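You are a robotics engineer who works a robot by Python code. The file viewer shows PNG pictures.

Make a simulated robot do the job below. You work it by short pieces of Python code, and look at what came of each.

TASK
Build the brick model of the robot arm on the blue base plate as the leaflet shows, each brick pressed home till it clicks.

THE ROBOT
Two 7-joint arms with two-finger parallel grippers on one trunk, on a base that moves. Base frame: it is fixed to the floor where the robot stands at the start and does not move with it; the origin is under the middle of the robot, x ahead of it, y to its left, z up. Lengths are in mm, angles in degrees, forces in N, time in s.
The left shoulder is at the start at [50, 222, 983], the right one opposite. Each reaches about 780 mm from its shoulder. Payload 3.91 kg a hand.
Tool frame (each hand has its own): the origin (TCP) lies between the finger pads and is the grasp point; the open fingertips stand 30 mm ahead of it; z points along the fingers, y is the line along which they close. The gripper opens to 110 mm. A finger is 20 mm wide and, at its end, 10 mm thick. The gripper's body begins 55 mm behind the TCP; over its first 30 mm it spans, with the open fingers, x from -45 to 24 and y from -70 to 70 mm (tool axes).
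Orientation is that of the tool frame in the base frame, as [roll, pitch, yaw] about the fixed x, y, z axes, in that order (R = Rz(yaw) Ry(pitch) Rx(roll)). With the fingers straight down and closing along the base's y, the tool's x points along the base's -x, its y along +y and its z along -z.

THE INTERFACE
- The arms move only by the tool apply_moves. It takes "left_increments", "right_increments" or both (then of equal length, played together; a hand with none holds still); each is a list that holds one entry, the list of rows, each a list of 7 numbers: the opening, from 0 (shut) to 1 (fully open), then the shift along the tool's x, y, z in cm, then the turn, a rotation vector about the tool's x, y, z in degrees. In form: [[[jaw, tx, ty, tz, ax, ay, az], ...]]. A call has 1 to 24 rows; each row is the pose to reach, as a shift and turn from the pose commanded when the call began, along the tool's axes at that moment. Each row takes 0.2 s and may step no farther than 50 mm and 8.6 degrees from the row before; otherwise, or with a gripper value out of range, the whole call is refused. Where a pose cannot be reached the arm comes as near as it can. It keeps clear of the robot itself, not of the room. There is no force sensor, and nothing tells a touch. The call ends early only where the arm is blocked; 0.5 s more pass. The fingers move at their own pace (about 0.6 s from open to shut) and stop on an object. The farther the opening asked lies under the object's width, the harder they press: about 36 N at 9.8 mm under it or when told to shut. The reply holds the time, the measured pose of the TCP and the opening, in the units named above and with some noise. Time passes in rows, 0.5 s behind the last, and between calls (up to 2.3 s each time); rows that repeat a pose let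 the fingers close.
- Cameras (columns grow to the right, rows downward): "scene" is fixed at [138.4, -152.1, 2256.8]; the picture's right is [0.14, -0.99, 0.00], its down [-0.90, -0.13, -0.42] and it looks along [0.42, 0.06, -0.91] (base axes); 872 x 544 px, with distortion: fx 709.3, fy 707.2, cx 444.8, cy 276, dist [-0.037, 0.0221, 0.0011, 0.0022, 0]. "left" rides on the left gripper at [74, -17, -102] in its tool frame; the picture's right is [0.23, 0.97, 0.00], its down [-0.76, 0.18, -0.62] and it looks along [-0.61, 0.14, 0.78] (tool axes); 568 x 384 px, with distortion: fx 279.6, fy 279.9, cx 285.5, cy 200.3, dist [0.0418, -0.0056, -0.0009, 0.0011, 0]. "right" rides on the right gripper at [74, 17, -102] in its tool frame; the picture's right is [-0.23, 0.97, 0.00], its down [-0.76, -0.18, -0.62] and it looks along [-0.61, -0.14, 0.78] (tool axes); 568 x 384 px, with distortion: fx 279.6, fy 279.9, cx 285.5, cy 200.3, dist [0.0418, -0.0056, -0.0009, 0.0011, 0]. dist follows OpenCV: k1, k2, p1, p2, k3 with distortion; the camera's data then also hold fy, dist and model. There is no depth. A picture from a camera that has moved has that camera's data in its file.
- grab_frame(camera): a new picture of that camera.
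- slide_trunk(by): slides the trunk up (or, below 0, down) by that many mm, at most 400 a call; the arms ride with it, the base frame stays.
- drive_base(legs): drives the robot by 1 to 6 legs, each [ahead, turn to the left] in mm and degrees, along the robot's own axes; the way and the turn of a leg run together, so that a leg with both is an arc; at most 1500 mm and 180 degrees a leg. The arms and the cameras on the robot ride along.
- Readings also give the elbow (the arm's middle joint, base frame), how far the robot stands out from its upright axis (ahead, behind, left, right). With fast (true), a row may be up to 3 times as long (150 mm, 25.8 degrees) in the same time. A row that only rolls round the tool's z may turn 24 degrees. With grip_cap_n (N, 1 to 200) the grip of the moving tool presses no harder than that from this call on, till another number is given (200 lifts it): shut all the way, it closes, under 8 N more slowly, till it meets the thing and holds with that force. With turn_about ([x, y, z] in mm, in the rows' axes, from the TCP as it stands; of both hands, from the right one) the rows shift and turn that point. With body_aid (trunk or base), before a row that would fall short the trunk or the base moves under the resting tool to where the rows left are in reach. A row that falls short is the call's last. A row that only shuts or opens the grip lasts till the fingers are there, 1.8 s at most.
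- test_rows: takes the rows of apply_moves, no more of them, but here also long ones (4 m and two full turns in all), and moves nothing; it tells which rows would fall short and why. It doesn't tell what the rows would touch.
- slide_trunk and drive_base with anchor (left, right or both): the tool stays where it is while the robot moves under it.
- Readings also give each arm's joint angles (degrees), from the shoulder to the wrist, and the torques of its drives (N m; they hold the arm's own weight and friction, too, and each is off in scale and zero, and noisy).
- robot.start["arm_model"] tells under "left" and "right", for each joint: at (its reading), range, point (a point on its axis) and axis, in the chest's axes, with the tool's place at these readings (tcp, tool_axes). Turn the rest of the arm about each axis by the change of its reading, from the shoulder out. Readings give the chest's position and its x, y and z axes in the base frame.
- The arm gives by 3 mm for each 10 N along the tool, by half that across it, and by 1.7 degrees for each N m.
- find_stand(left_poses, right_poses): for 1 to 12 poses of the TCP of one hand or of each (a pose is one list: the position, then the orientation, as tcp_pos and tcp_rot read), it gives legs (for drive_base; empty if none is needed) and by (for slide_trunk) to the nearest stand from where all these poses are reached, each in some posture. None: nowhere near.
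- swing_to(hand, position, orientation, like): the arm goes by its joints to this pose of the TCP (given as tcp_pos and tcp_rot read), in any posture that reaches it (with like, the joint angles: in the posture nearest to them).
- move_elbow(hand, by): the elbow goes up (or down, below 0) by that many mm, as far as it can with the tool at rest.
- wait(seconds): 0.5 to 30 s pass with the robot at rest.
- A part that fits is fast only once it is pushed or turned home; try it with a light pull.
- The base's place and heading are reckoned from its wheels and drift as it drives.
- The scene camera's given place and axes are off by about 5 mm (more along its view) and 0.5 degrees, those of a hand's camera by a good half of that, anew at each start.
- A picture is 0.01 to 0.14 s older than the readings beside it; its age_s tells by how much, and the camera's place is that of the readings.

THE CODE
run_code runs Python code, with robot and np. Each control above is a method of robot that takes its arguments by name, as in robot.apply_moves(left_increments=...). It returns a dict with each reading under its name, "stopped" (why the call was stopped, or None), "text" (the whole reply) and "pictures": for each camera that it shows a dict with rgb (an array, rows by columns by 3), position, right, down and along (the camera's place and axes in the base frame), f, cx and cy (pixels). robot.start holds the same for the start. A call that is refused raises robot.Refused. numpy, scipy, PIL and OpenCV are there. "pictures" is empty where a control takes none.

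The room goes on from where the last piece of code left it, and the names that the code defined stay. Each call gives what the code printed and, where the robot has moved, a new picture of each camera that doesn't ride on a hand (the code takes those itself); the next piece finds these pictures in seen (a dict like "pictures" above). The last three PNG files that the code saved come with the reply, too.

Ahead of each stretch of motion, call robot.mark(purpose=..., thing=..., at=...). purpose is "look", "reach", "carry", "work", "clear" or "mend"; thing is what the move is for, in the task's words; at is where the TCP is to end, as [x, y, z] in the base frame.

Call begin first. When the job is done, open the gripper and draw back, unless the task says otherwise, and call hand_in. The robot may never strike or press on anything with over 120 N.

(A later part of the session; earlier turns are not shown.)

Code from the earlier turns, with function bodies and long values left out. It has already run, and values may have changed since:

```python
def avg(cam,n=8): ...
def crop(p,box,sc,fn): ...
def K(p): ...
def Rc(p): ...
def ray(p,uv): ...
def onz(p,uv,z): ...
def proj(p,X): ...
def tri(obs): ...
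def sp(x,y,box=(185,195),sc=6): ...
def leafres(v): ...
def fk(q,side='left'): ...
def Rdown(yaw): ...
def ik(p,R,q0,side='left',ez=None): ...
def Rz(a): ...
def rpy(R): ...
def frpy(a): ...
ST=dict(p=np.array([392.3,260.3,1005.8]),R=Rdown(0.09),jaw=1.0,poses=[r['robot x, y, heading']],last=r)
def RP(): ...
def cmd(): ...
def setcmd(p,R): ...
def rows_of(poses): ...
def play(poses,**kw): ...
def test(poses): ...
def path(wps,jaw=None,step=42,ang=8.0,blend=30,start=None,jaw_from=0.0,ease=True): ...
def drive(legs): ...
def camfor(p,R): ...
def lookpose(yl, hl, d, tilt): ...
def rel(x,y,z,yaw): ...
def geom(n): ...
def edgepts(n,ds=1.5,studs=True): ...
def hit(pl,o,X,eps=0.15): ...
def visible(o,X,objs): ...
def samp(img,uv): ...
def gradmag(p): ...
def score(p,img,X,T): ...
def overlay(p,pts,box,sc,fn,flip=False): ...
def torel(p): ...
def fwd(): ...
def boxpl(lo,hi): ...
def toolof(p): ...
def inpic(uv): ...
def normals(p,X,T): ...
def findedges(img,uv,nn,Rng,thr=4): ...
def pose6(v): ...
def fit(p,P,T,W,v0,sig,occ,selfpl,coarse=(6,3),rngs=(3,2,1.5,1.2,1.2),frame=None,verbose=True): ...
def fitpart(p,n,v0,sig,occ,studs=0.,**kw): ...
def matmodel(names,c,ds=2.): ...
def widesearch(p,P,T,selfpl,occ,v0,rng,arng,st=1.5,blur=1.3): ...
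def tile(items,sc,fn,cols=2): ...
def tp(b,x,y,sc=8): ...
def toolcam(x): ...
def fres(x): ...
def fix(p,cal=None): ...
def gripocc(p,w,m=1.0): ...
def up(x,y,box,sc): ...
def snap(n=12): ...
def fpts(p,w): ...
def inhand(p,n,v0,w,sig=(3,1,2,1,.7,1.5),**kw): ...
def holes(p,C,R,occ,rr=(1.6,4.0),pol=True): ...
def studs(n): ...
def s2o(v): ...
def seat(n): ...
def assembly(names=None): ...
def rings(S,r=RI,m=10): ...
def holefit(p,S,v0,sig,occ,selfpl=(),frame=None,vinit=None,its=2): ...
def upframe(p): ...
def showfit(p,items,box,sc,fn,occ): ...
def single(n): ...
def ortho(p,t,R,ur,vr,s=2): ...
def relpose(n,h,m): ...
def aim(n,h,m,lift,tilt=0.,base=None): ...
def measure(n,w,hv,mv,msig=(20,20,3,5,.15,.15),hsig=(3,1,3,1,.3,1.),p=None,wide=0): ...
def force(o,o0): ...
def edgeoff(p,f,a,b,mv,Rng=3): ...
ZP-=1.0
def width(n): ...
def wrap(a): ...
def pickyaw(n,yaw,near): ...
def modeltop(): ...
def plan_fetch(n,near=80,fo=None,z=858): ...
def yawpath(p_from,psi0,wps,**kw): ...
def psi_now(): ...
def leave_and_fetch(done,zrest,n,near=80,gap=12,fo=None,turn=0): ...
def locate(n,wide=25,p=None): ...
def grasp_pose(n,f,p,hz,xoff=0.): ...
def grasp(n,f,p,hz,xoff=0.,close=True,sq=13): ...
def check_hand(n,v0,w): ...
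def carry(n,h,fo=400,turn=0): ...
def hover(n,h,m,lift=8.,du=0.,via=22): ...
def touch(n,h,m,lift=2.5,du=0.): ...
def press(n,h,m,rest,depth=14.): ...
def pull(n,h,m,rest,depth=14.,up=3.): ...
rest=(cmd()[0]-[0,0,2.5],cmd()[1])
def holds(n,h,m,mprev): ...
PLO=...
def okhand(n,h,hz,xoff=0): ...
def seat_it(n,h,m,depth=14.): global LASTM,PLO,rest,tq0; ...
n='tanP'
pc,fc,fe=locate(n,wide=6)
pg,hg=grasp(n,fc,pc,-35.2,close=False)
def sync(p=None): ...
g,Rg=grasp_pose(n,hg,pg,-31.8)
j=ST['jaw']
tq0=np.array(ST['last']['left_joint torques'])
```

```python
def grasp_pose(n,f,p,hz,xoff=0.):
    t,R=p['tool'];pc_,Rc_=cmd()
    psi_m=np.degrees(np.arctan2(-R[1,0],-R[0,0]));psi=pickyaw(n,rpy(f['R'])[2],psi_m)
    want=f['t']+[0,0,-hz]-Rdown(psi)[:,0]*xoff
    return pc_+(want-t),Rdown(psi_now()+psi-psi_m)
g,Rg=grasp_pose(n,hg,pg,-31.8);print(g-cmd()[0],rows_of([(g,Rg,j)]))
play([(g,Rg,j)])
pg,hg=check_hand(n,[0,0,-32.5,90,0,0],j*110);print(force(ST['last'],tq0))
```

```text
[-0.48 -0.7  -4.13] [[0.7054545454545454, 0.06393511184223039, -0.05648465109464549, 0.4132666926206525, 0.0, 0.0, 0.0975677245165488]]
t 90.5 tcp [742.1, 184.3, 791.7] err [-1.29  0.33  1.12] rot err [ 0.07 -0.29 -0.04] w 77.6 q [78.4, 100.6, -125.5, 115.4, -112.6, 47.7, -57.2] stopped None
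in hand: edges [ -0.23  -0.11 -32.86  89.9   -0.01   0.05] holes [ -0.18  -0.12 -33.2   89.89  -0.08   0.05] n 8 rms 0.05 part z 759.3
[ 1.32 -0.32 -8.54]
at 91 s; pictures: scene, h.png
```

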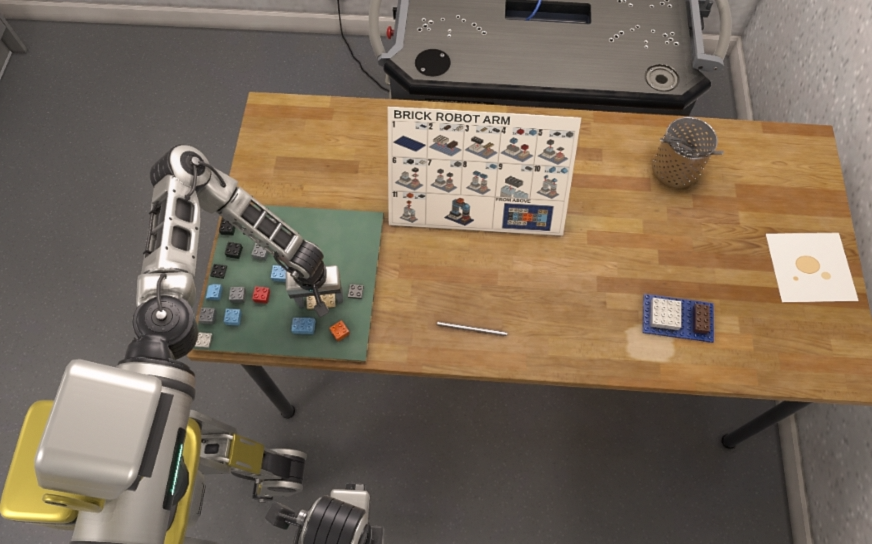

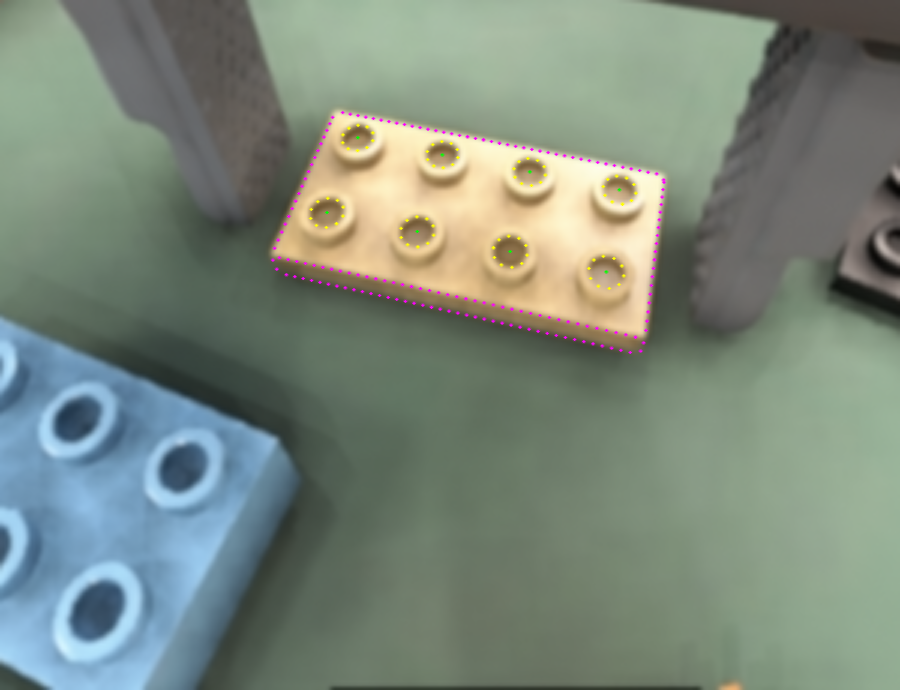

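```python
g=cmd()[0]+[0,0,2.6];Rg=cmd()[1]
play([(g,Rg,j),(g,Rg,j),(g,Rg,(width(n)-13)/110)])
pg,hg=check_hand(n,[0,0,-34,90,0,0],width(n))
def drive(legs):
    o=robot.drive_base(legs=legs);ST['poses']=[o['robot x, y, heading']];ST['last']=o;sync()
    print('t',o['time_s'],'base',o['robot x, y, heading'],'tcp',o['left_tcp_pos'],o['left_tcp_rot'],'stopped',o['stopped'])
    if o['stopped']: print(o['text']); raise RuntimeError('stopped')
    return o
if okhand(n,hg,-34.2):
    carry(n,hg)
    p1,h1,m1=measure(n,width(n),hg['v'],PLO,wide=20)
```

```text
t 91.5 tcp [742.4, 185.7, 792.5] err [-0.99  1.66 -0.68] rot err [ 0.17 -0.27 -0.04] w 63.0 q [78.4, 100.8, -125.2, 115.5, -112.4, 48.0, -57.4] stopped None
in hand: edges [ -0.38  -0.13 -33.45  89.82   0.12   0.13] holes [ -0.05  -0.11 -33.29  89.84  -0.04   0.15] n 8 rms 0.06 part z 759.3
carry tanP drive 673 rel [400.   448.74 840.39] rows 12
t 95.0 tcp [748.6, -5.0, 838.9] err [-1.74  0.66 -1.49] rot err [ 0.09 -0.3  -0.39] w 63.0 q [83.2, 73.8, -111.6, 90.2, -92.6, 61.8, 11.2] stopped None
t 98.7 base [314.2, -301.2, -86.3] tcp [786.9, -672.0, 839.7] [-179.8, -0.1, -92.8] stopped None
hand [ -0.29  -0.21 -33.58  89.8    0.01   0.23] n 8 rms 0.06 | plate [ 809.16 -623.69  746.89  -91.11    0.02   -0.21] n 20 rms 0.10 
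  rel [ -0.1  -19.52  34.24] [ 0.02  0.18 -1.82] tool [ 788.73 -671.26  840.47] cmd [ 786.9 -672.   839.7]
at 99 s; pictures: scene, h.png, l.png
```

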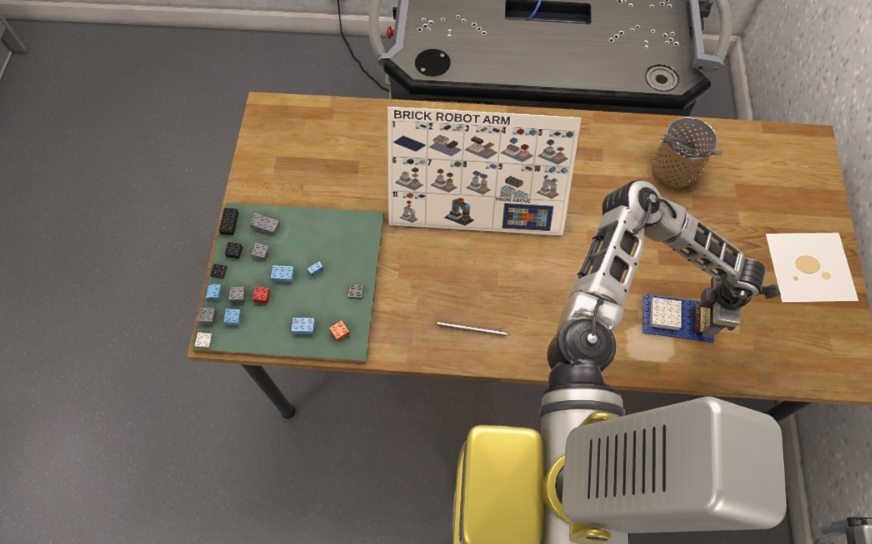

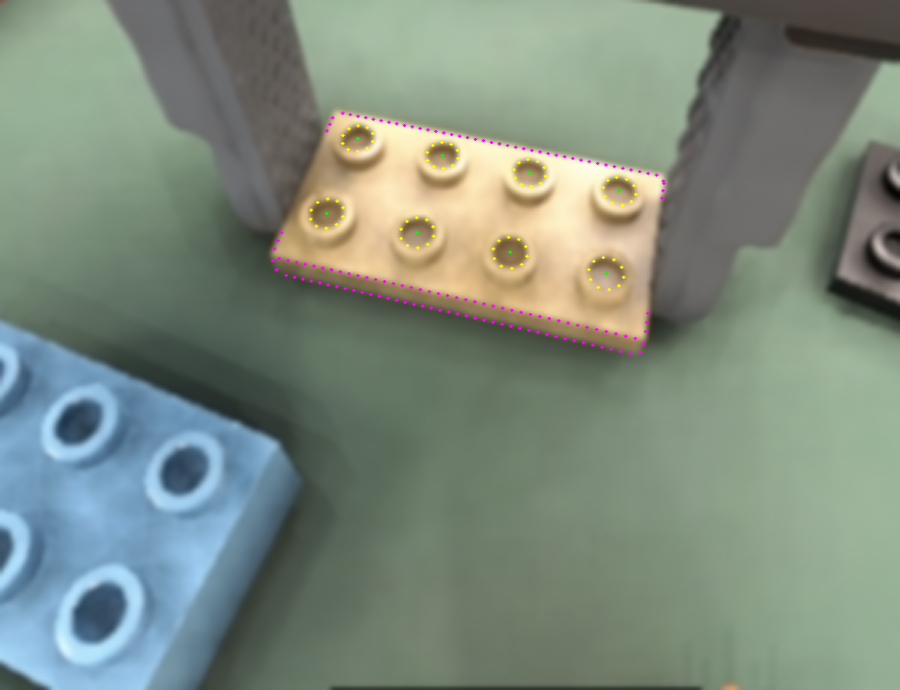

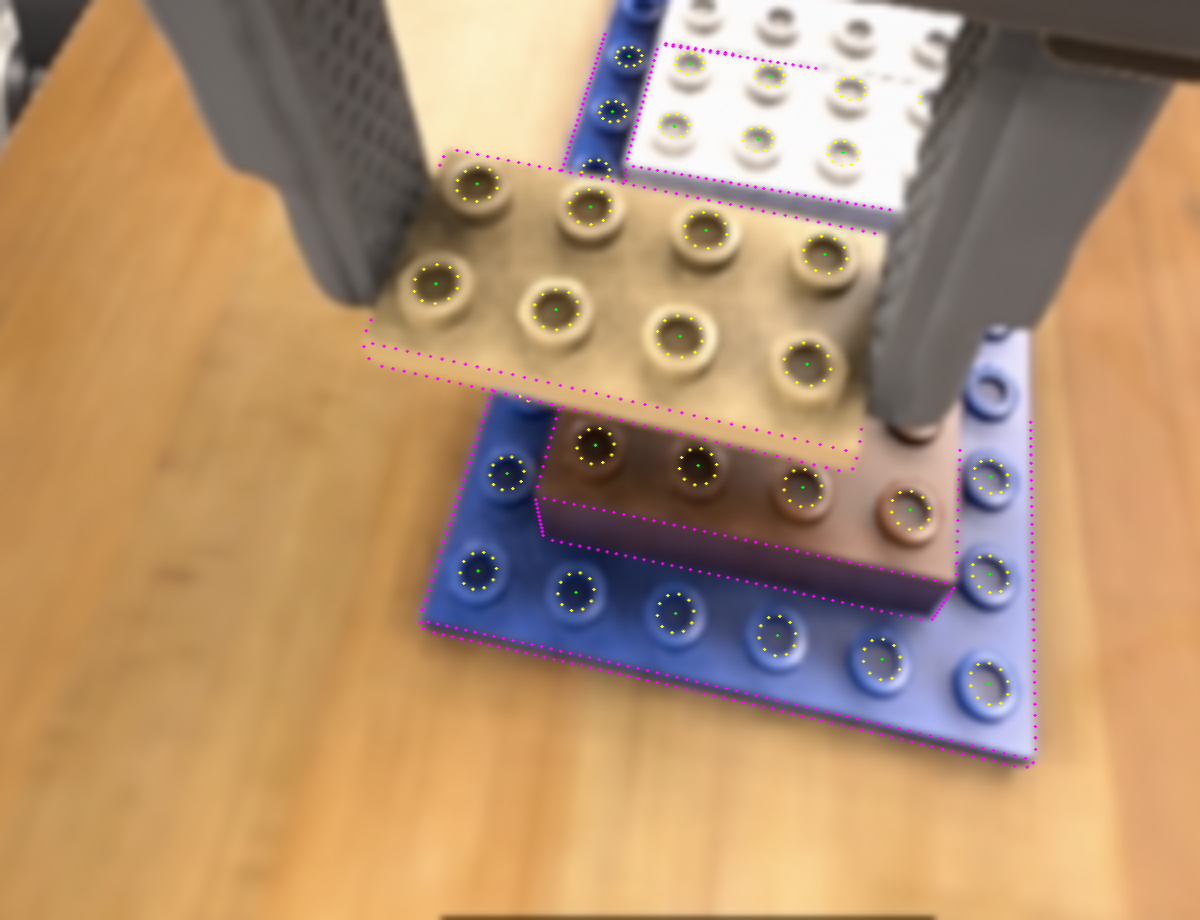

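```python
p2,h2,m2=hover(n,h1,m1,via=16)
ok=seat_it(n,h2,m2)
```

```text
t 99.8 tcp [805.4, -673.9, 813.0] err [-1.05 -1.37 -0.46] rot err [-0.   -0.31 -0.51] w 63.0 q [79.1, 71.7, -112.0, 83.7, -90.3, 57.5, 8.3] stopped None
hand [ -0.29  -0.19 -33.59  89.75   0.03   0.17] n 8 rms 0.05 | plate [ 808.01 -623.92  746.89  -91.13   -0.03    0.  ] n 13 rms 0.09 
  rel [ 0.75 -0.61  7.48] [ 0.11 -0.01 -0.09] tool [ 806.5  -672.91  813.57] cmd [ 806.45 -672.73  813.46]
t 100.5 tcp [809.7, -670.5, 809.8] err [2.59 1.5  1.32] rot err [-0.01 -0.26 -0.6 ] w 63.0 q [78.6, 71.5, -112.0, 83.0, -90.0, 57.0, 7.7] stopped None
hand [ -0.29  -0.19 -33.6   89.76   0.06   0.13] n 8 rms 0.05 | plate [ 809.38 -623.67  747.85  -91.17    0.03   -0.08] n 13 rms 0.08 
  rel [-0.27  1.06  4.02] [ 0.13  0.09 -0.03] tool [ 809.46 -671.63  811.15] cmd [ 807.11 -672.06  808.48]
NOT ON THE STUDS
at 101 s; pictures: scene, l.png
```

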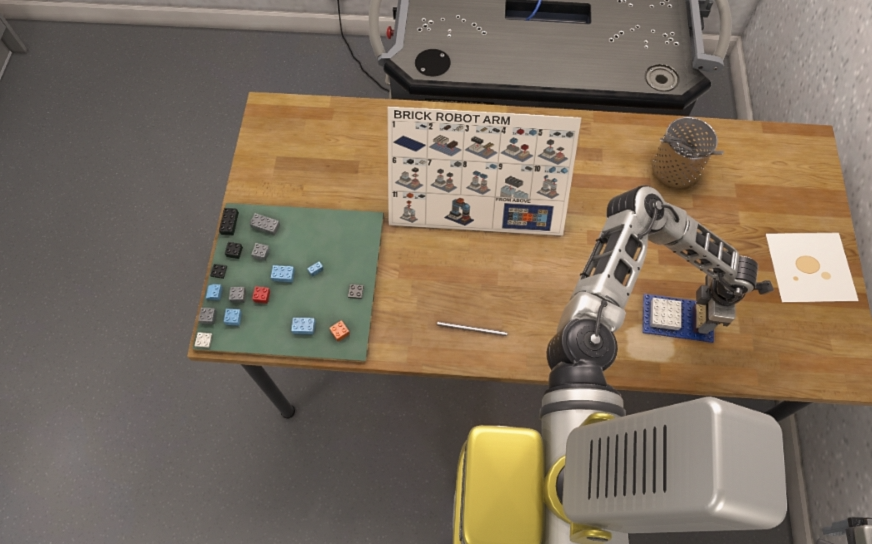

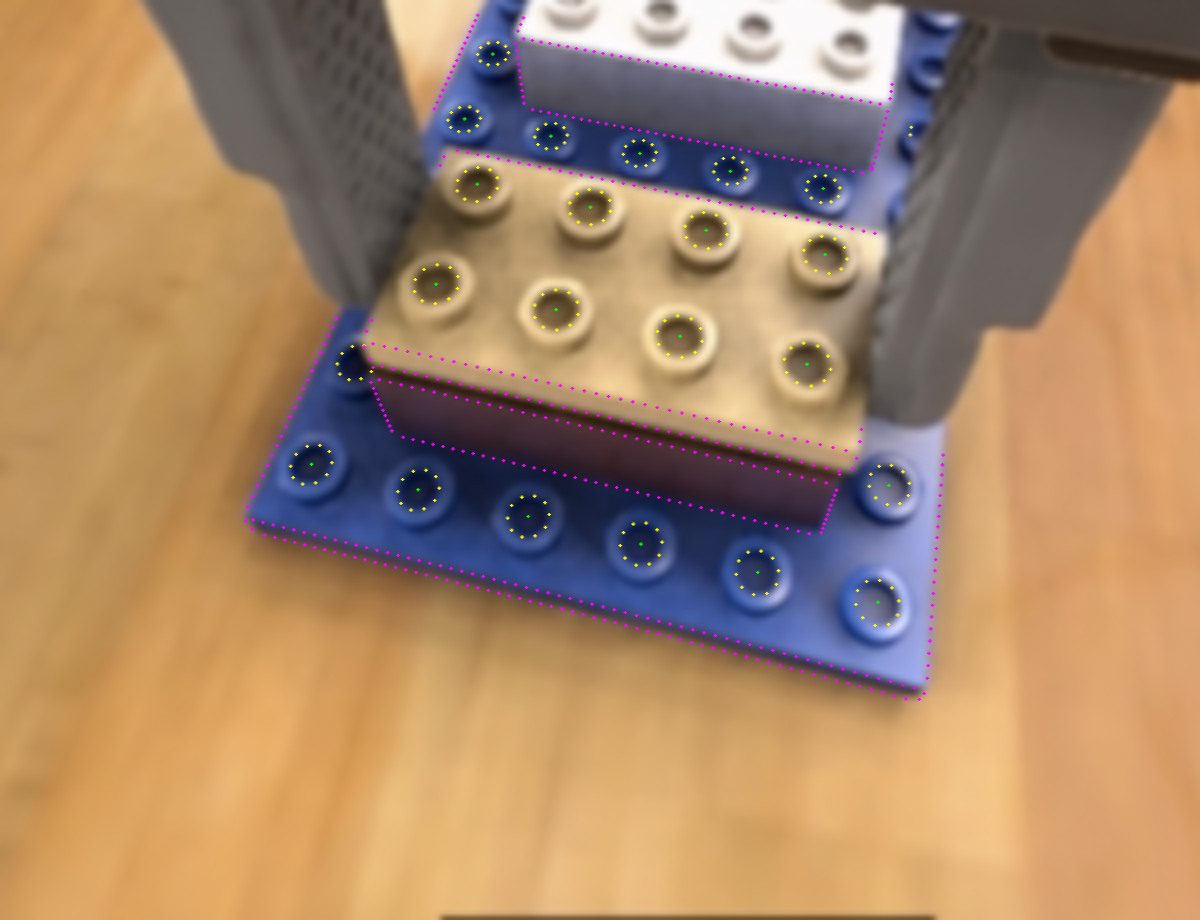

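```python
def nudge(n,h,m):
    global rest
    d,rv=relpose(n,h,m);p,R=cmd();e=Rz(m['v'][3])@np.r_[-d[:2],0];R=Rz(-rv[2])@R;j=ST['jaw']
    play([(p+e+[0,0,.8],R,j),(p+e,R,j)]);rest=(p+e-[0,0,2.5],R)
    return measure(n,width(n),h['v'],m['v'])
def seat_it(n,h,m,depth=14.,touched=False):
    global tq0,rest,PLO,LASTM
    if not touched:
        tq0=np.array(ST['last']['left_joint torques'])
        p3,h,m=touch(n,h,m);LASTM=(p3,h,m);rest=(cmd()[0]-[0,0,2.5],cmd()[1])
    d,rv=relpose(n,h,m)
    if .7<np.hypot(*d[:2])<2 or 1.2<abs(rv[2])<3:
        p3,h,m=nudge(n,h,m);LASTM=(p3,h,m);d,rv=relpose(n,h,m)
    if np.hypot(*d[:2])>.8 or d[2]>4.5 or abs(rv[2])>1.5: print('NOT ON THE STUDS');return False
    p4,h4,m4=press(n,h,m,rest,depth);LASTM=(p4,h4,m4);d,rv=relpose(n,h4,m4)
    import shutil;shutil.copy('l.png','pressed.png')
    if d[2]>.6: print('NOT HOME');return False
    p5,h5,m5=pull(n,h4,m4,rest,depth);LASTM=(p5,h5,m5);PLO=m5['v'].copy()
    return holds(n,h5,m5,m4)
ok=seat_it(n,LASTM[1],LASTM[2],touched=True)
```

```text
t 101.1 tcp [808.3, -672.1, 810.3] err [2.25 0.21 1.82] rot err [-0.01 -0.36 -0.64] w 63.0 q [78.5, 71.4, -112.0, 83.2, -90.3, 56.9, 8.2] stopped None
hand [ -0.31  -0.19 -33.62  89.76   0.06   0.16] n 8 rms 0.06 | plate [ 807.1  -624.75  747.42  -91.16   -0.02    0.04] n 13 rms 0.10 
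  rel [-0.37  0.04  3.47] [ 0.12  0.07 -0.09] tool [ 806.2  -672.73  810.08] cmd [ 806.05 -672.35  808.48]
t 102.0 tcp [806.3, -672.5, 807.7] err [-0.61 -4.17 15.72] rot err [-0.61 -0.55 -0.64] w 63.0 q [77.4, 71.0, -111.8, 82.4, -90.2, 55.6, 7.9] stopped None
hand [ -0.2   -0.16 -33.28  89.79   0.18   0.17] n 8 rms 0.05 | plate [ 808.01 -624.73  747.38  -91.26    0.03   -0.05] n 13 rms 0.11 
  rel [-0.03  0.02  0.12] [ 0.25 -0.43 -0.04] tool [ 806.87 -672.48  806.43] cmd [ 806.91 -668.35  791.98]
  force [  1.71  -0.98 -28.97] wrist [ 0.26 -0.23]
t 103.0 tcp [807.8, -672.2, 809.2] err [1.75 0.11 0.22] rot err [-0.21 -0.36 -0.54] w 63.0 q [78.1, 71.5, -111.4, 83.3, -90.5, 57.0, 8.3] stopped None
hand [ -0.27  -0.17 -33.35  89.8    0.31   0.16] n 8 rms 0.05 | plate [ 807.87 -625.34  743.27  -91.66   -0.14    0.11] n 5 rms 0.55 
  rel [-2.26  1.13  7.17] [0.28 0.1  0.36] tool [ 807.75 -671.37  809.29] cmd [ 806.05 -672.33  808.98]
pull: gap 7.17, model lifted -4.3 CHECK
at 103 s; pictures: scene, pressed.png, l.png
```

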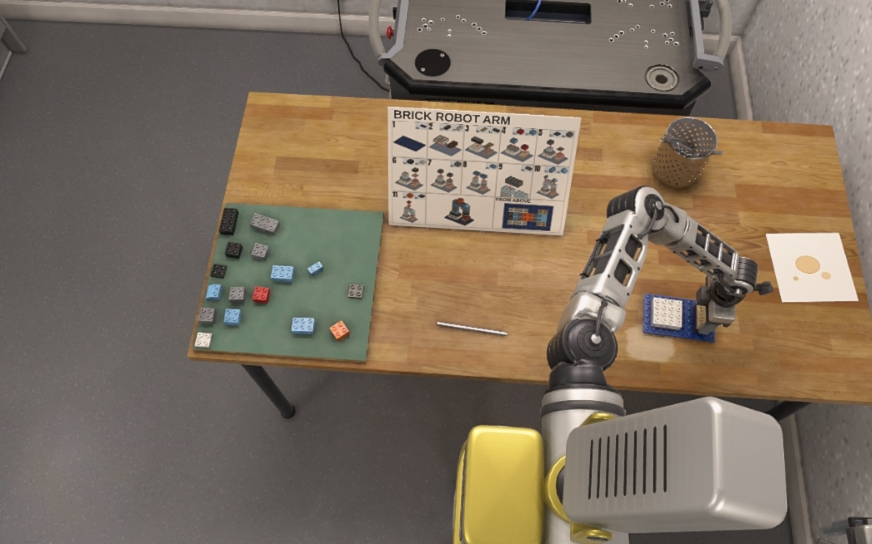

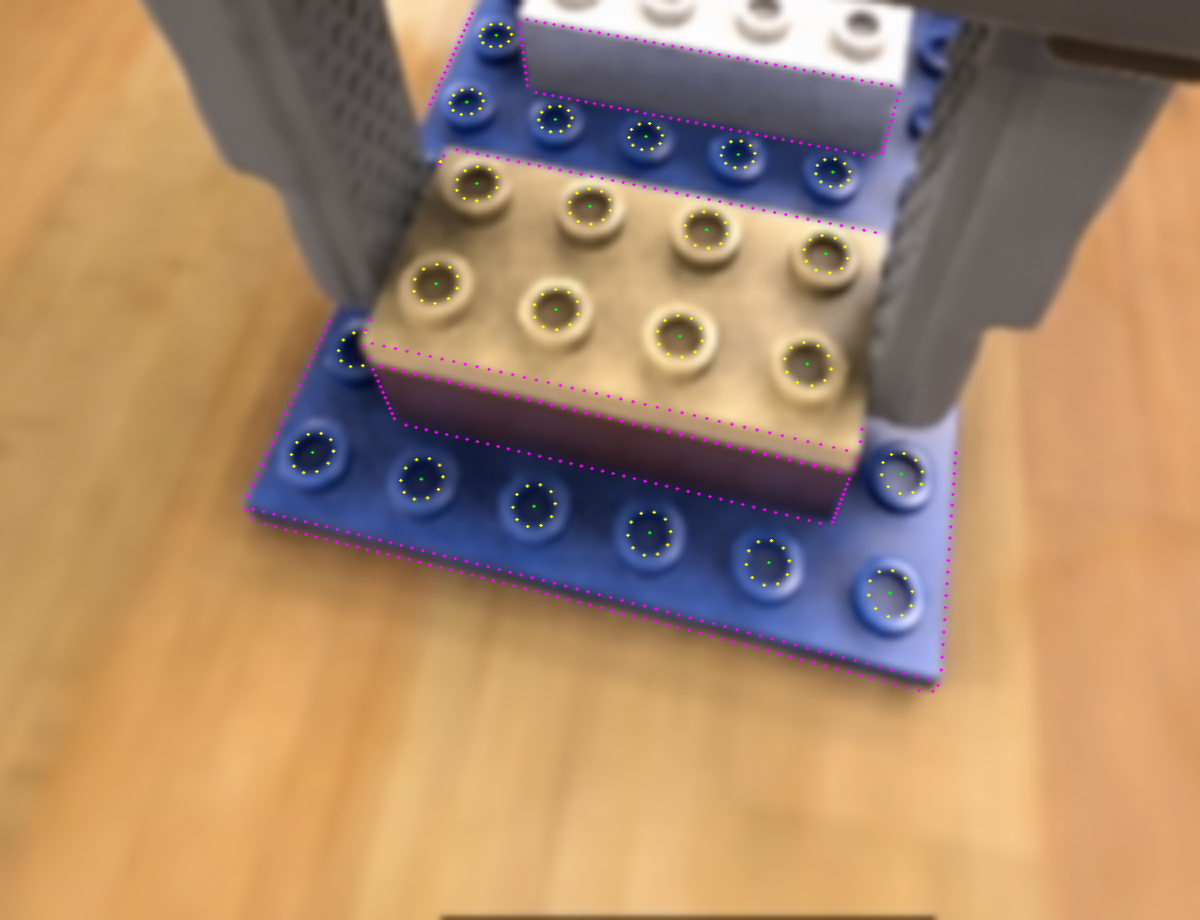

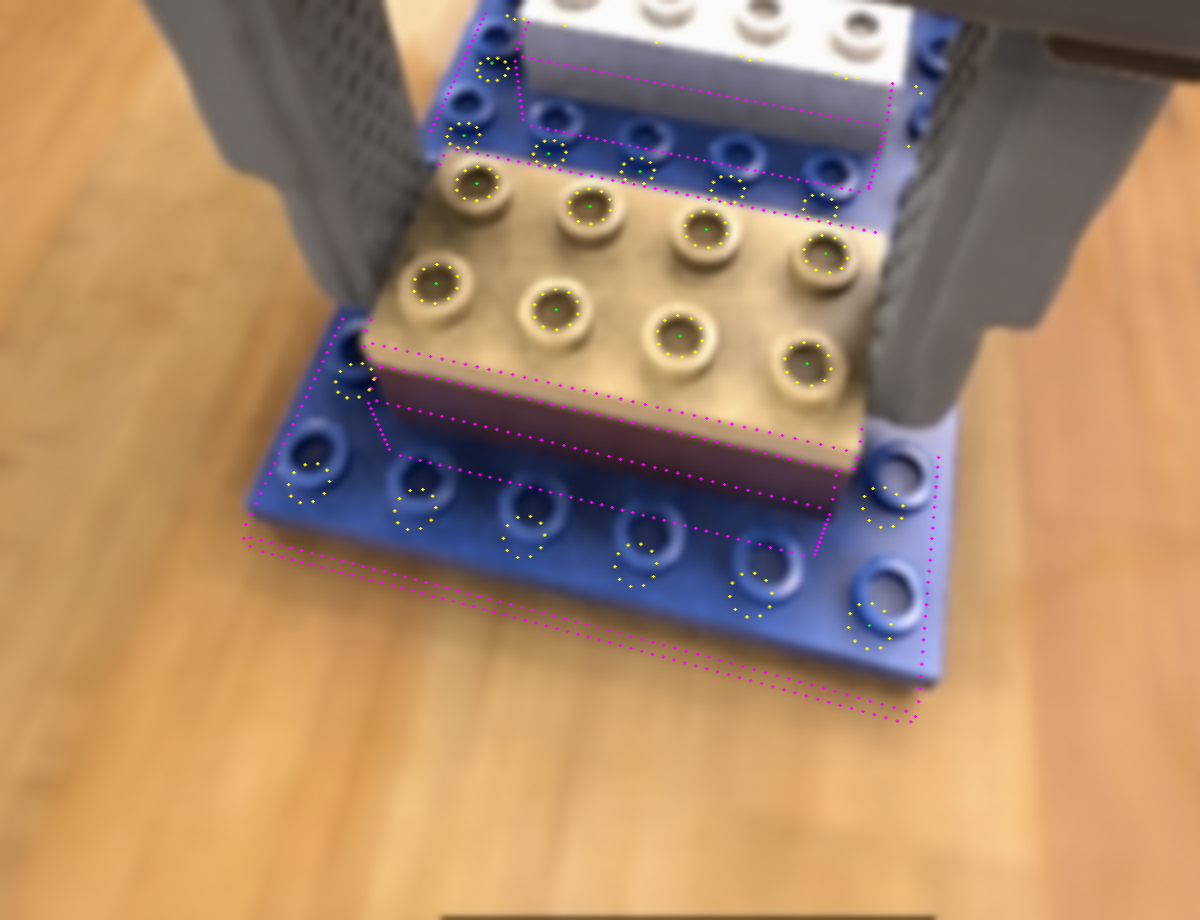

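```python
PREV={}
def measure(n,w,hv,mv,msig=(20,20,3,5,.15,.15),hsig=(3,1,1.5,1,.3,.7),p=None,wide=0):
    p=snap() if p is None else p
    h=holefit(p,studs(n),hv,hsig,gripocc(p,w,.3),frame=upframe(p))
    occ=gripocc(p,w)+[(geom(n)[1],h['t'],h['R'])]
    P,T,S,oc,own=assembly();v0=np.array([mv[0],mv[1],ZP,mv[3],0,0]);Pr,Tr=rings(S)
    starts=[widesearch(p,np.vstack([P,Pr]),np.vstack([T,Tr]),oc,occ,v0,wide or 4,3 if wide else 1,st=1,blur=.8)]
    if not wide:
        starts.append(v0)
        if PREV:
            t,R=p['tool'];t0,R0=PREV['tool'];Rm=R@R0.T@PREV['R']
            starts.append(np.r_[t+R@R0.T@(PREV['t']-t0),rpy(Rm)[2],rpy(Rm)[0],rpy(Rm)[1]])
    c=[holefit(p,S,np.r_[s[:2],ZP,s[3],0,0],msig,occ,oc,its=3,vinit=s) for s in starts]
    m=max([k for k in c if k],key=lambda k:(np.linalg.norm(k['e'],axis=1)<.35).sum()-k['rms'])
    PREV.update(tool=p['tool'],t=m['t'],R=m['R'])
    d,rv=relpose(n,h,m)
    print('hand',h['v'],'n',h['n'],'rms %.2f'%h['rms'],'| plate',m['v'],'n',m['n'],'rms %.2f'%m['rms'],'\n  rel',d,rv)
    showfit(p,[(P,S,oc,m),(*single(n),h)],(150,0,450,230),4,'l.png',occ)
    if m['n']<5 or m['rms']>.3 or h['rms']>.3: raise RuntimeError('poor fit')
    return p,h,m
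p5,h5,m5=measure(n,width(n),LASTM[1]['v'],[808,-624.7,0,-91.26],msig=(20,20,5,5,.5,.5),p=LASTM[0]);PLO=m5['v'].copy()
```

```text
hand [ -0.29  -0.17 -33.37  89.79   0.39   0.17] n 8 rms 0.04 | plate [ 808.78 -623.19  750.54  -91.28   -0.06    0.2 ] n 13 rms 0.11 
  rel [-0.14  0.01 -0.06] [ 0.19  0.1  -0.02]
at 103 s; pictures: l.png
```

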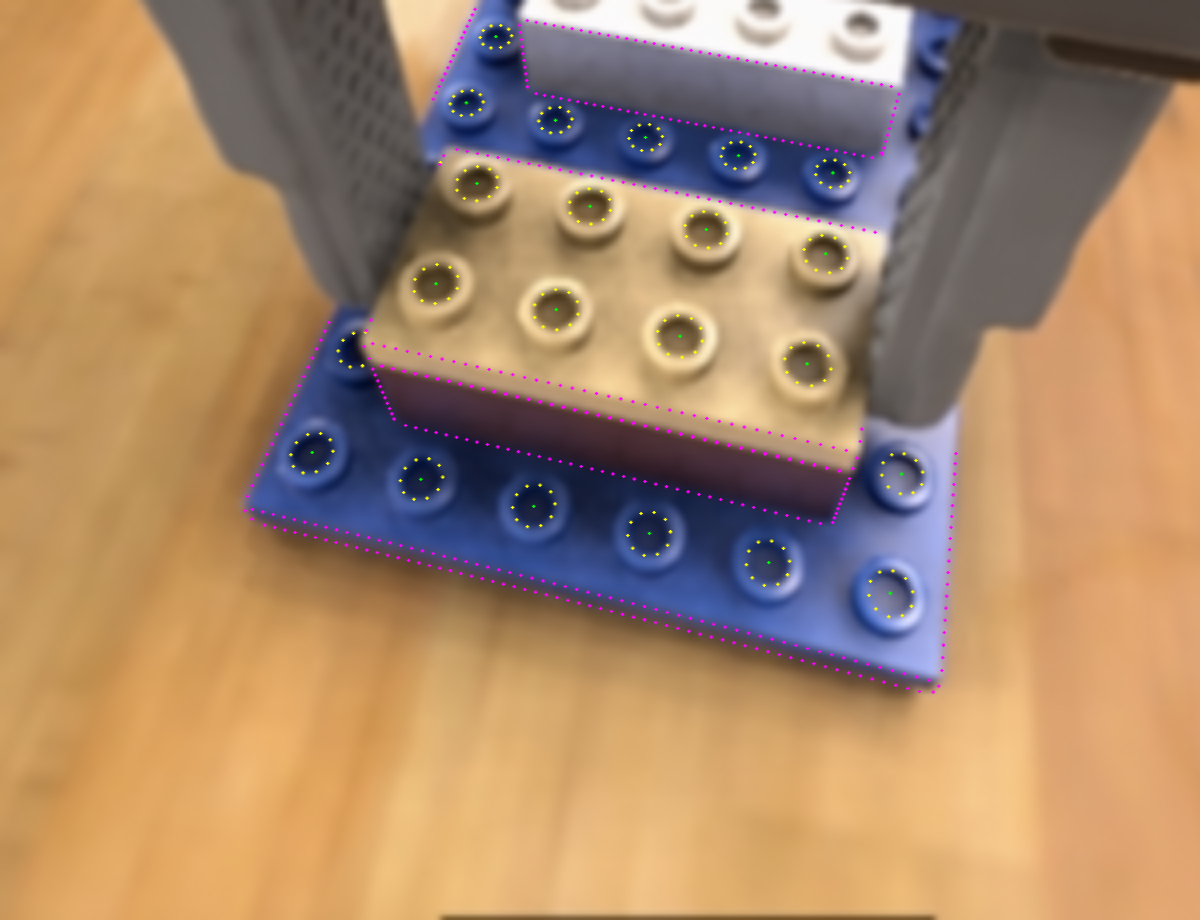

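```python
ZP=747.0;ZM=759.2
leave_and_fetch(n,rest[0][2],'black24',near=0,gap=16)
n='black24';pc,fc,fe=locate(n,wide=30)
```

```text
fetch black24 drive -838 rel [130.  654.2 858. ] psi 3.5 rows 13
t 103.7 tcp [807.5, -673.0, 807.9] err [ 1.45 -0.67  1.92] rot err [-0.21 -0.36 -0.54] w 75.9 q [77.8, 71.2, -111.4, 82.9, -90.4, 56.6, 8.2] stopped None
t 106.7 tcp [978.6, -391.2, 860.7] err [ 3.17 -2.15  2.7 ] rot err [-0.19 -0.11 -0.48] w 47.6 q [83.4, 116.6, -114.8, 84.5, -83.3, 59.5, -125.1] stopped None
t 111.0 base [271.5, 508.6, -87.1] tcp [930.8, 415.5, 860.4] [-179.8, 0.1, -177.5] stopped None
shift [-7.5 -6. ] turn 1.0 | edges [ 914.26  440.62  758.72 -176.61] rms 0.32 n 265
holes [ 914.24  440.71  758.47 -176.52] n 8 rms 0.15 sd [0.12 0.12 0.43 0.14]
tool [931.78 414.85 859.63] cmd [930.8 415.5 860.4]
at 111 s; pictures: scene, l.png
```

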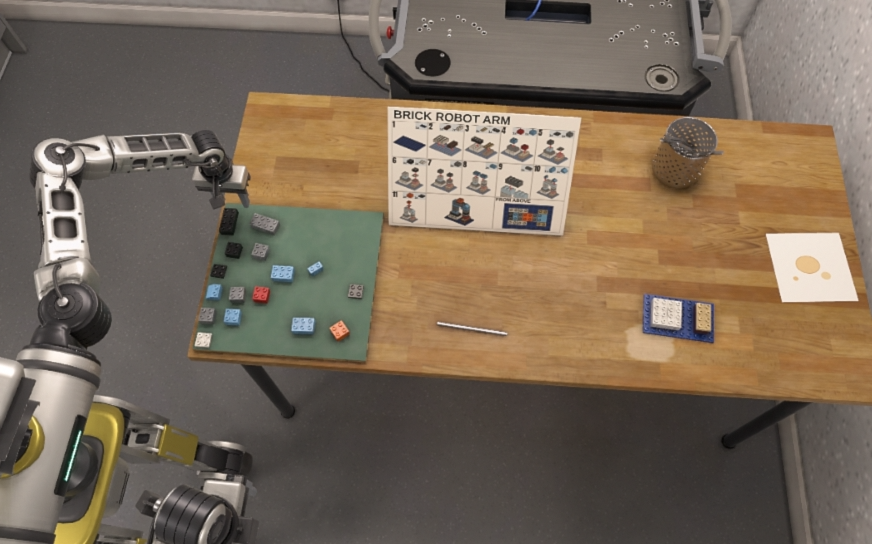

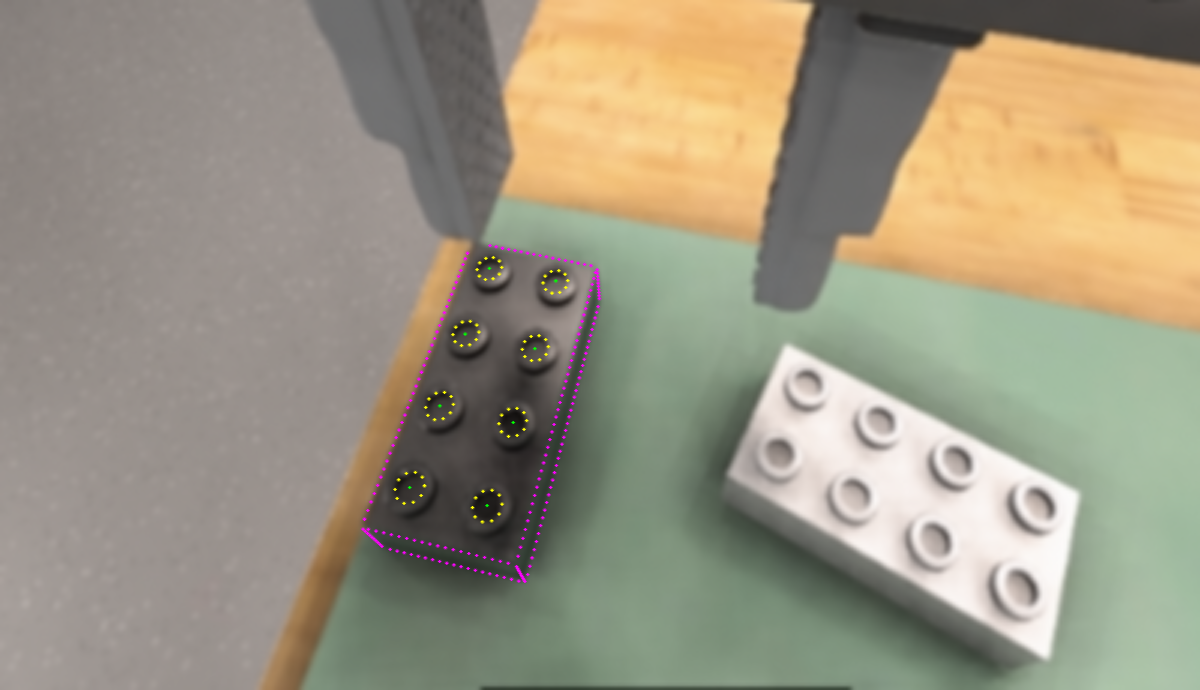

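```python
pg,hg=grasp(n,fc,pc,-40)
if okhand(n,hg,-40):
    carry(n,hg)
    p1,h1,m1=measure(n,width(n),hg['v'],PLO,wide=28)
```

```text
t 112.9 tcp [914.3, 440.5, 798.5] err [ 1.04 -0.86 -0.74] rot err [-0.19 -0.21 -0.24] w 30.4 q [86.2, 114.9, -129.7, 83.4, -81.8, 47.2, -124.8] stopped None
in hand: edges [  0.44  -0.19 -40.37  -0.11  -0.04  -0.21] holes [  0.62  -0.22 -40.24  -0.19  -0.1    0.06] n 8 rms 0.10 part z 760.5
carry black24 drive 725 rel [400.   481.72 847.84] rows 13
t 116.1 tcp [772.6, 133.1, 848.0] err [-0.24 -0.23 -0.04] rot err [ 0.    0.   -0.12] w 30.4 q [80.1, 74.7, -107.0, 83.8, -90.0, 63.4, 5.3] stopped None
t 120.1 base [313.9, -211.6, -86.9] tcp [813.9, -581.8, 847.7] [180.0, 0.0, -91.4] stopped None
hand [  0.45  -0.25 -40.21  -0.1   -0.21   0.49] n 8 rms 0.15 | plate [ 815.5  -629.15  746.7   -91.22   -0.08   -0.1 ] n 16 rms 0.23 
  rel [-14.14  -2.46  36.  ] [-0.05  0.56 -0.18]
at 120 s; pictures: scene, h.png, l.png
```

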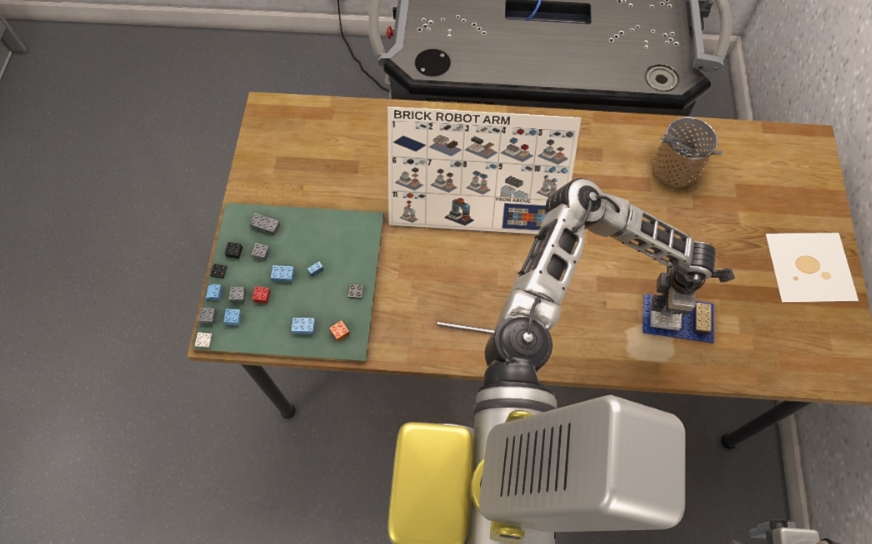

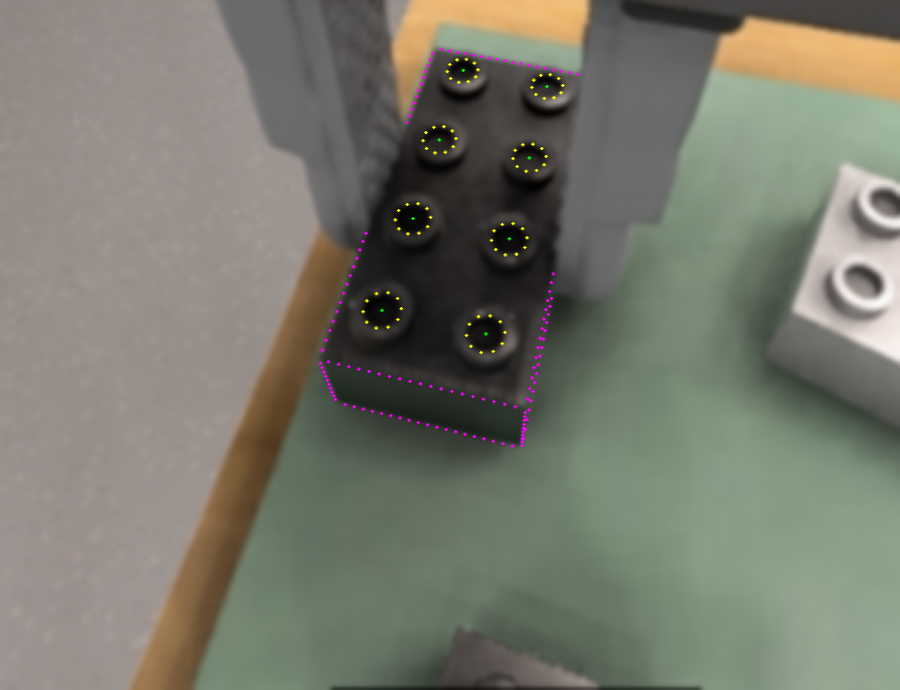

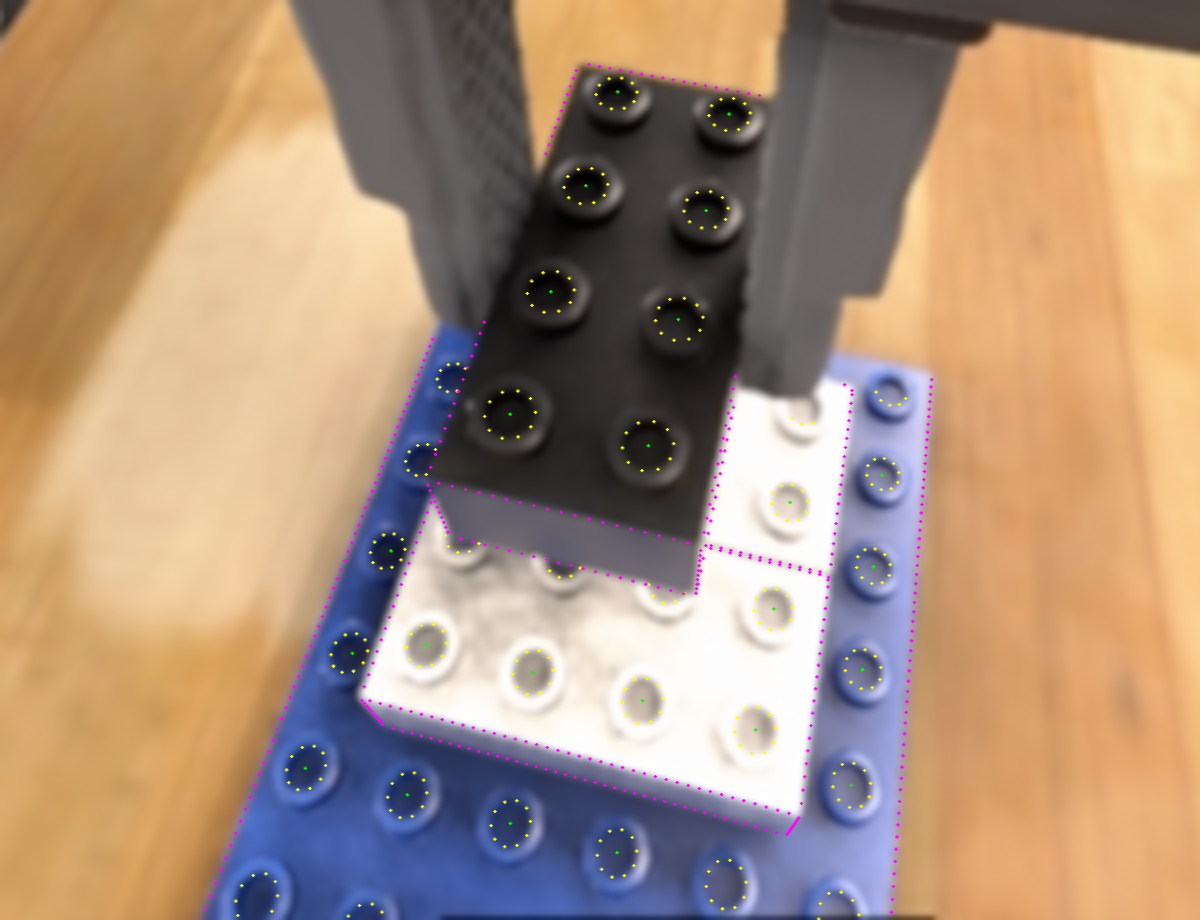

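```python
_holefit=holefit
def holefit(*a,**k):
    f=_holefit(*a,**k)
    if f is None: return f
    e=np.linalg.norm(f['e'],axis=1);good=e<.6
    if good.sum()>=max(2,.7*len(e)): f['rms']=np.sqrt((f['e'][good]**2).mean());f['n']=int(good.sum())
    return f
p2,h2,m2=hover(n,h1,m1,via=16)
ok=seat_it(n,h2,m2)
```

```text
t 121.1 tcp [817.3, -596.7, 821.3] err [ 1.24 -0.71  1.6 ] rot err [-0.   -0.   -0.51] w 30.4 q [76.4, 69.9, -107.2, 77.1, -88.0, 59.7, 3.1] stopped None
hand [  0.33  -0.3  -40.3   -0.16  -0.25   0.67] n 8 rms 0.11 | plate [ 815.33 -628.56  746.81  -91.25   -0.02   -0.08] n 14 rms 0.12 
  rel [-0.23 -0.09  8.26] [-0.01  0.74 -0.23]
t 122.1 tcp [817.6, -596.5, 816.2] err [ 1.45 -0.39  2.26] rot err [-0.03 -0.2  -0.24] w 30.4 q [75.5, 69.5, -107.2, 76.5, -88.0, 58.5, 3.4] stopped None
hand [  0.34  -0.31 -40.28  -0.16  -0.32   0.65] n 8 rms 0.11 | plate [ 816.73 -630.79  746.98  -90.92   -0.16   -0.1 ] n 13 rms 0.14 
  rel [-0.49 -0.12  3.04] [ 0.06  0.29 -0.09]
t 123.0 tcp [816.7, -595.7, 812.2] err [-0.35 -3.51 14.76] rot err [-0.73 -0.09 -0.24] w 30.4 q [74.5, 69.2, -106.9, 75.7, -87.6, 57.3, 2.8] stopped None
hand [  0.31  -0.37 -40.35  -0.16  -0.42   0.71] n 8 rms 0.11 | plate [ 816.13 -629.44  746.65  -90.9    -0.14   -0.09] n 14 rms 0.14 
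  rel [-0.46 -0.17 -0.05] [-0.08 -0.27 -0.09]
  force [ -1.95   0.82 -24.3 ] wrist [-0.3  -0.12]
t 124.1 tcp [818.7, -596.3, 815.0] err [ 2.55 -0.14  0.56] rot err [-0.03 -0.2  -0.24] w 30.4 q [75.1, 69.7, -106.6, 76.5, -88.2, 58.7, 3.3] stopped None
hand [  0.19  -0.41 -40.48  -0.16  -0.49   0.82] n 8 rms 0.10 | plate [ 818.63 -629.85  749.11  -90.87   -0.32    0.26] n 14 rms 0.15 
  rel [-0.48 -0.24  0.12] [ 0.05  0.19 -0.15]
pull: gap 0.12, model lifted 2.7 HOLDS
at 124 s; pictures: scene, pressed.png, l.png
```

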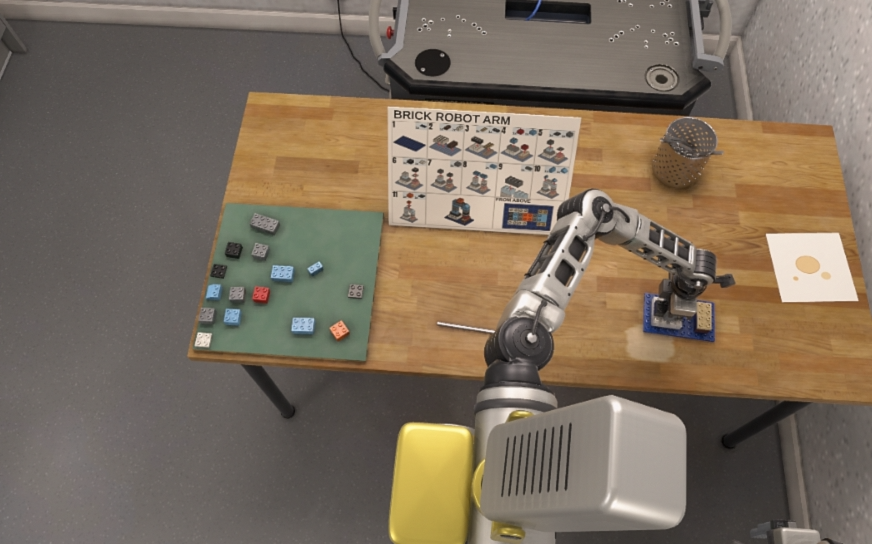

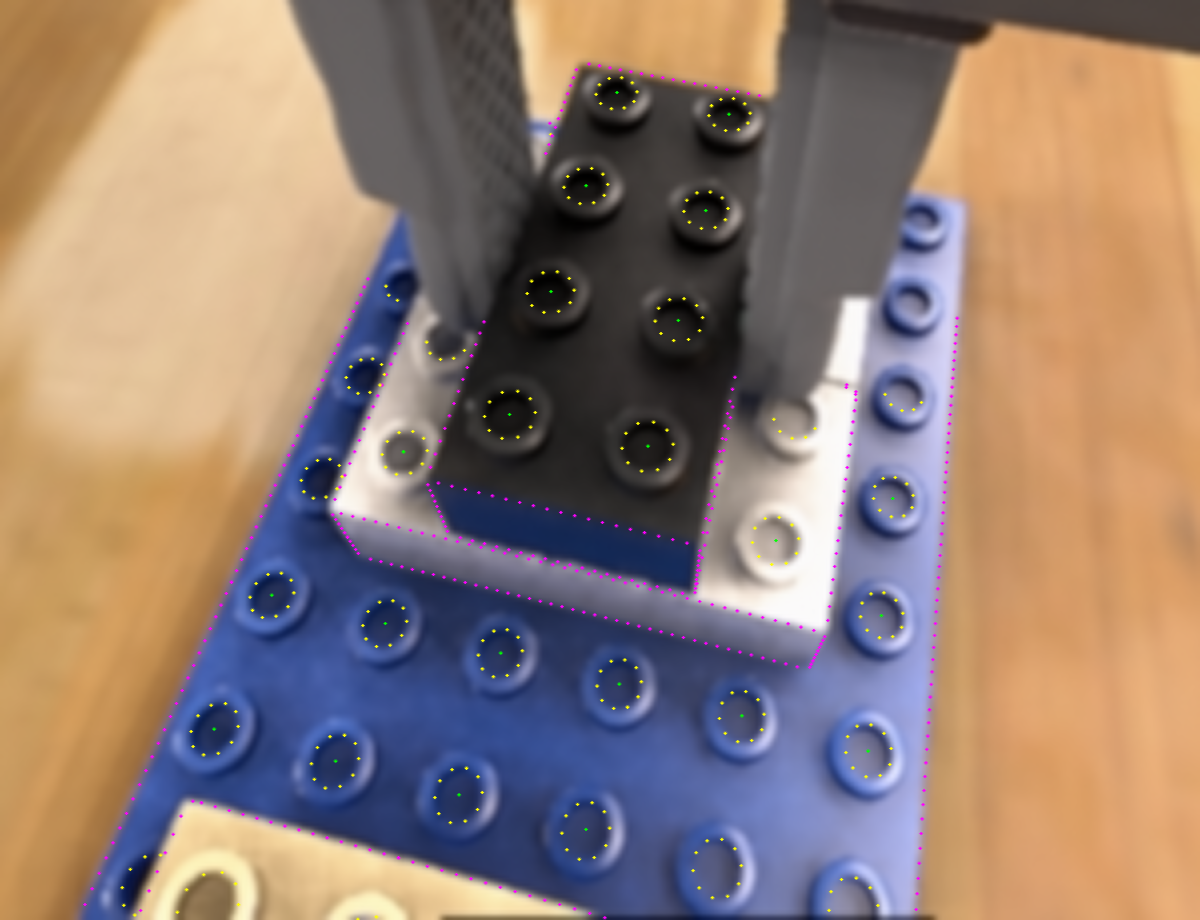

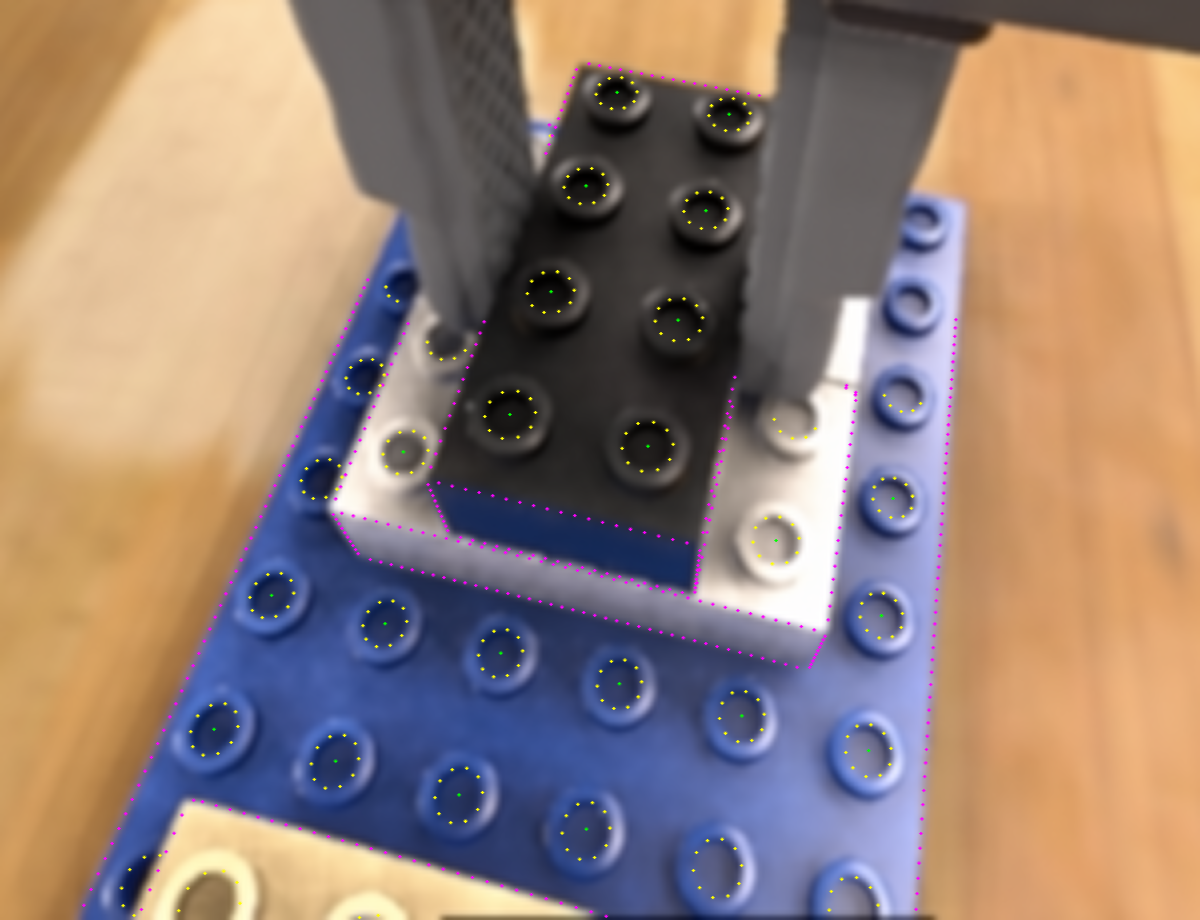

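```python
leave_and_fetch(n,rest[0][2],'red',near=80,gap=13)
n='red';pc,fc,fe=locate(n,wide=35)
```

```text
fetch red drive -709 rel [207.1  448.62 858.  ] psi 92.5 rows 7
t 125.0 tcp [817.5, -596.3, 811.9] err [ 1.35 -0.13  0.46] rot err [-0.13 -0.2  -0.24] w 43.4 q [74.7, 69.3, -106.7, 76.1, -88.1, 58.2, 3.3] stopped None
t 126.7 tcp [773.2, -395.6, 860.0] err [ 0.13 -1.2   2.  ] rot err [ 0.1   0.   -0.29] w 44.3 q [75.8, 108.5, -110.8, 123.6, -106.8, 59.3, 18.0] stopped None
t 130.5 base [276.3, 515.1, -87.3] tcp [736.3, 324.9, 859.7] [-179.9, 0.0, -88.1] stopped None
shift [2.5 7. ] turn -1.0 | edges [738.32 320.53 759.38 -89.1 ] rms 0.33 n 216
holes [738.32 320.42 758.9  -89.2 ] n 4 rms 0.03 sd [0.1  0.28 0.75 0.27]
tool [736.25 324.43 859.89] cmd [736.3 324.9 859.7]
at 130 s; pictures: scene, l.png
```

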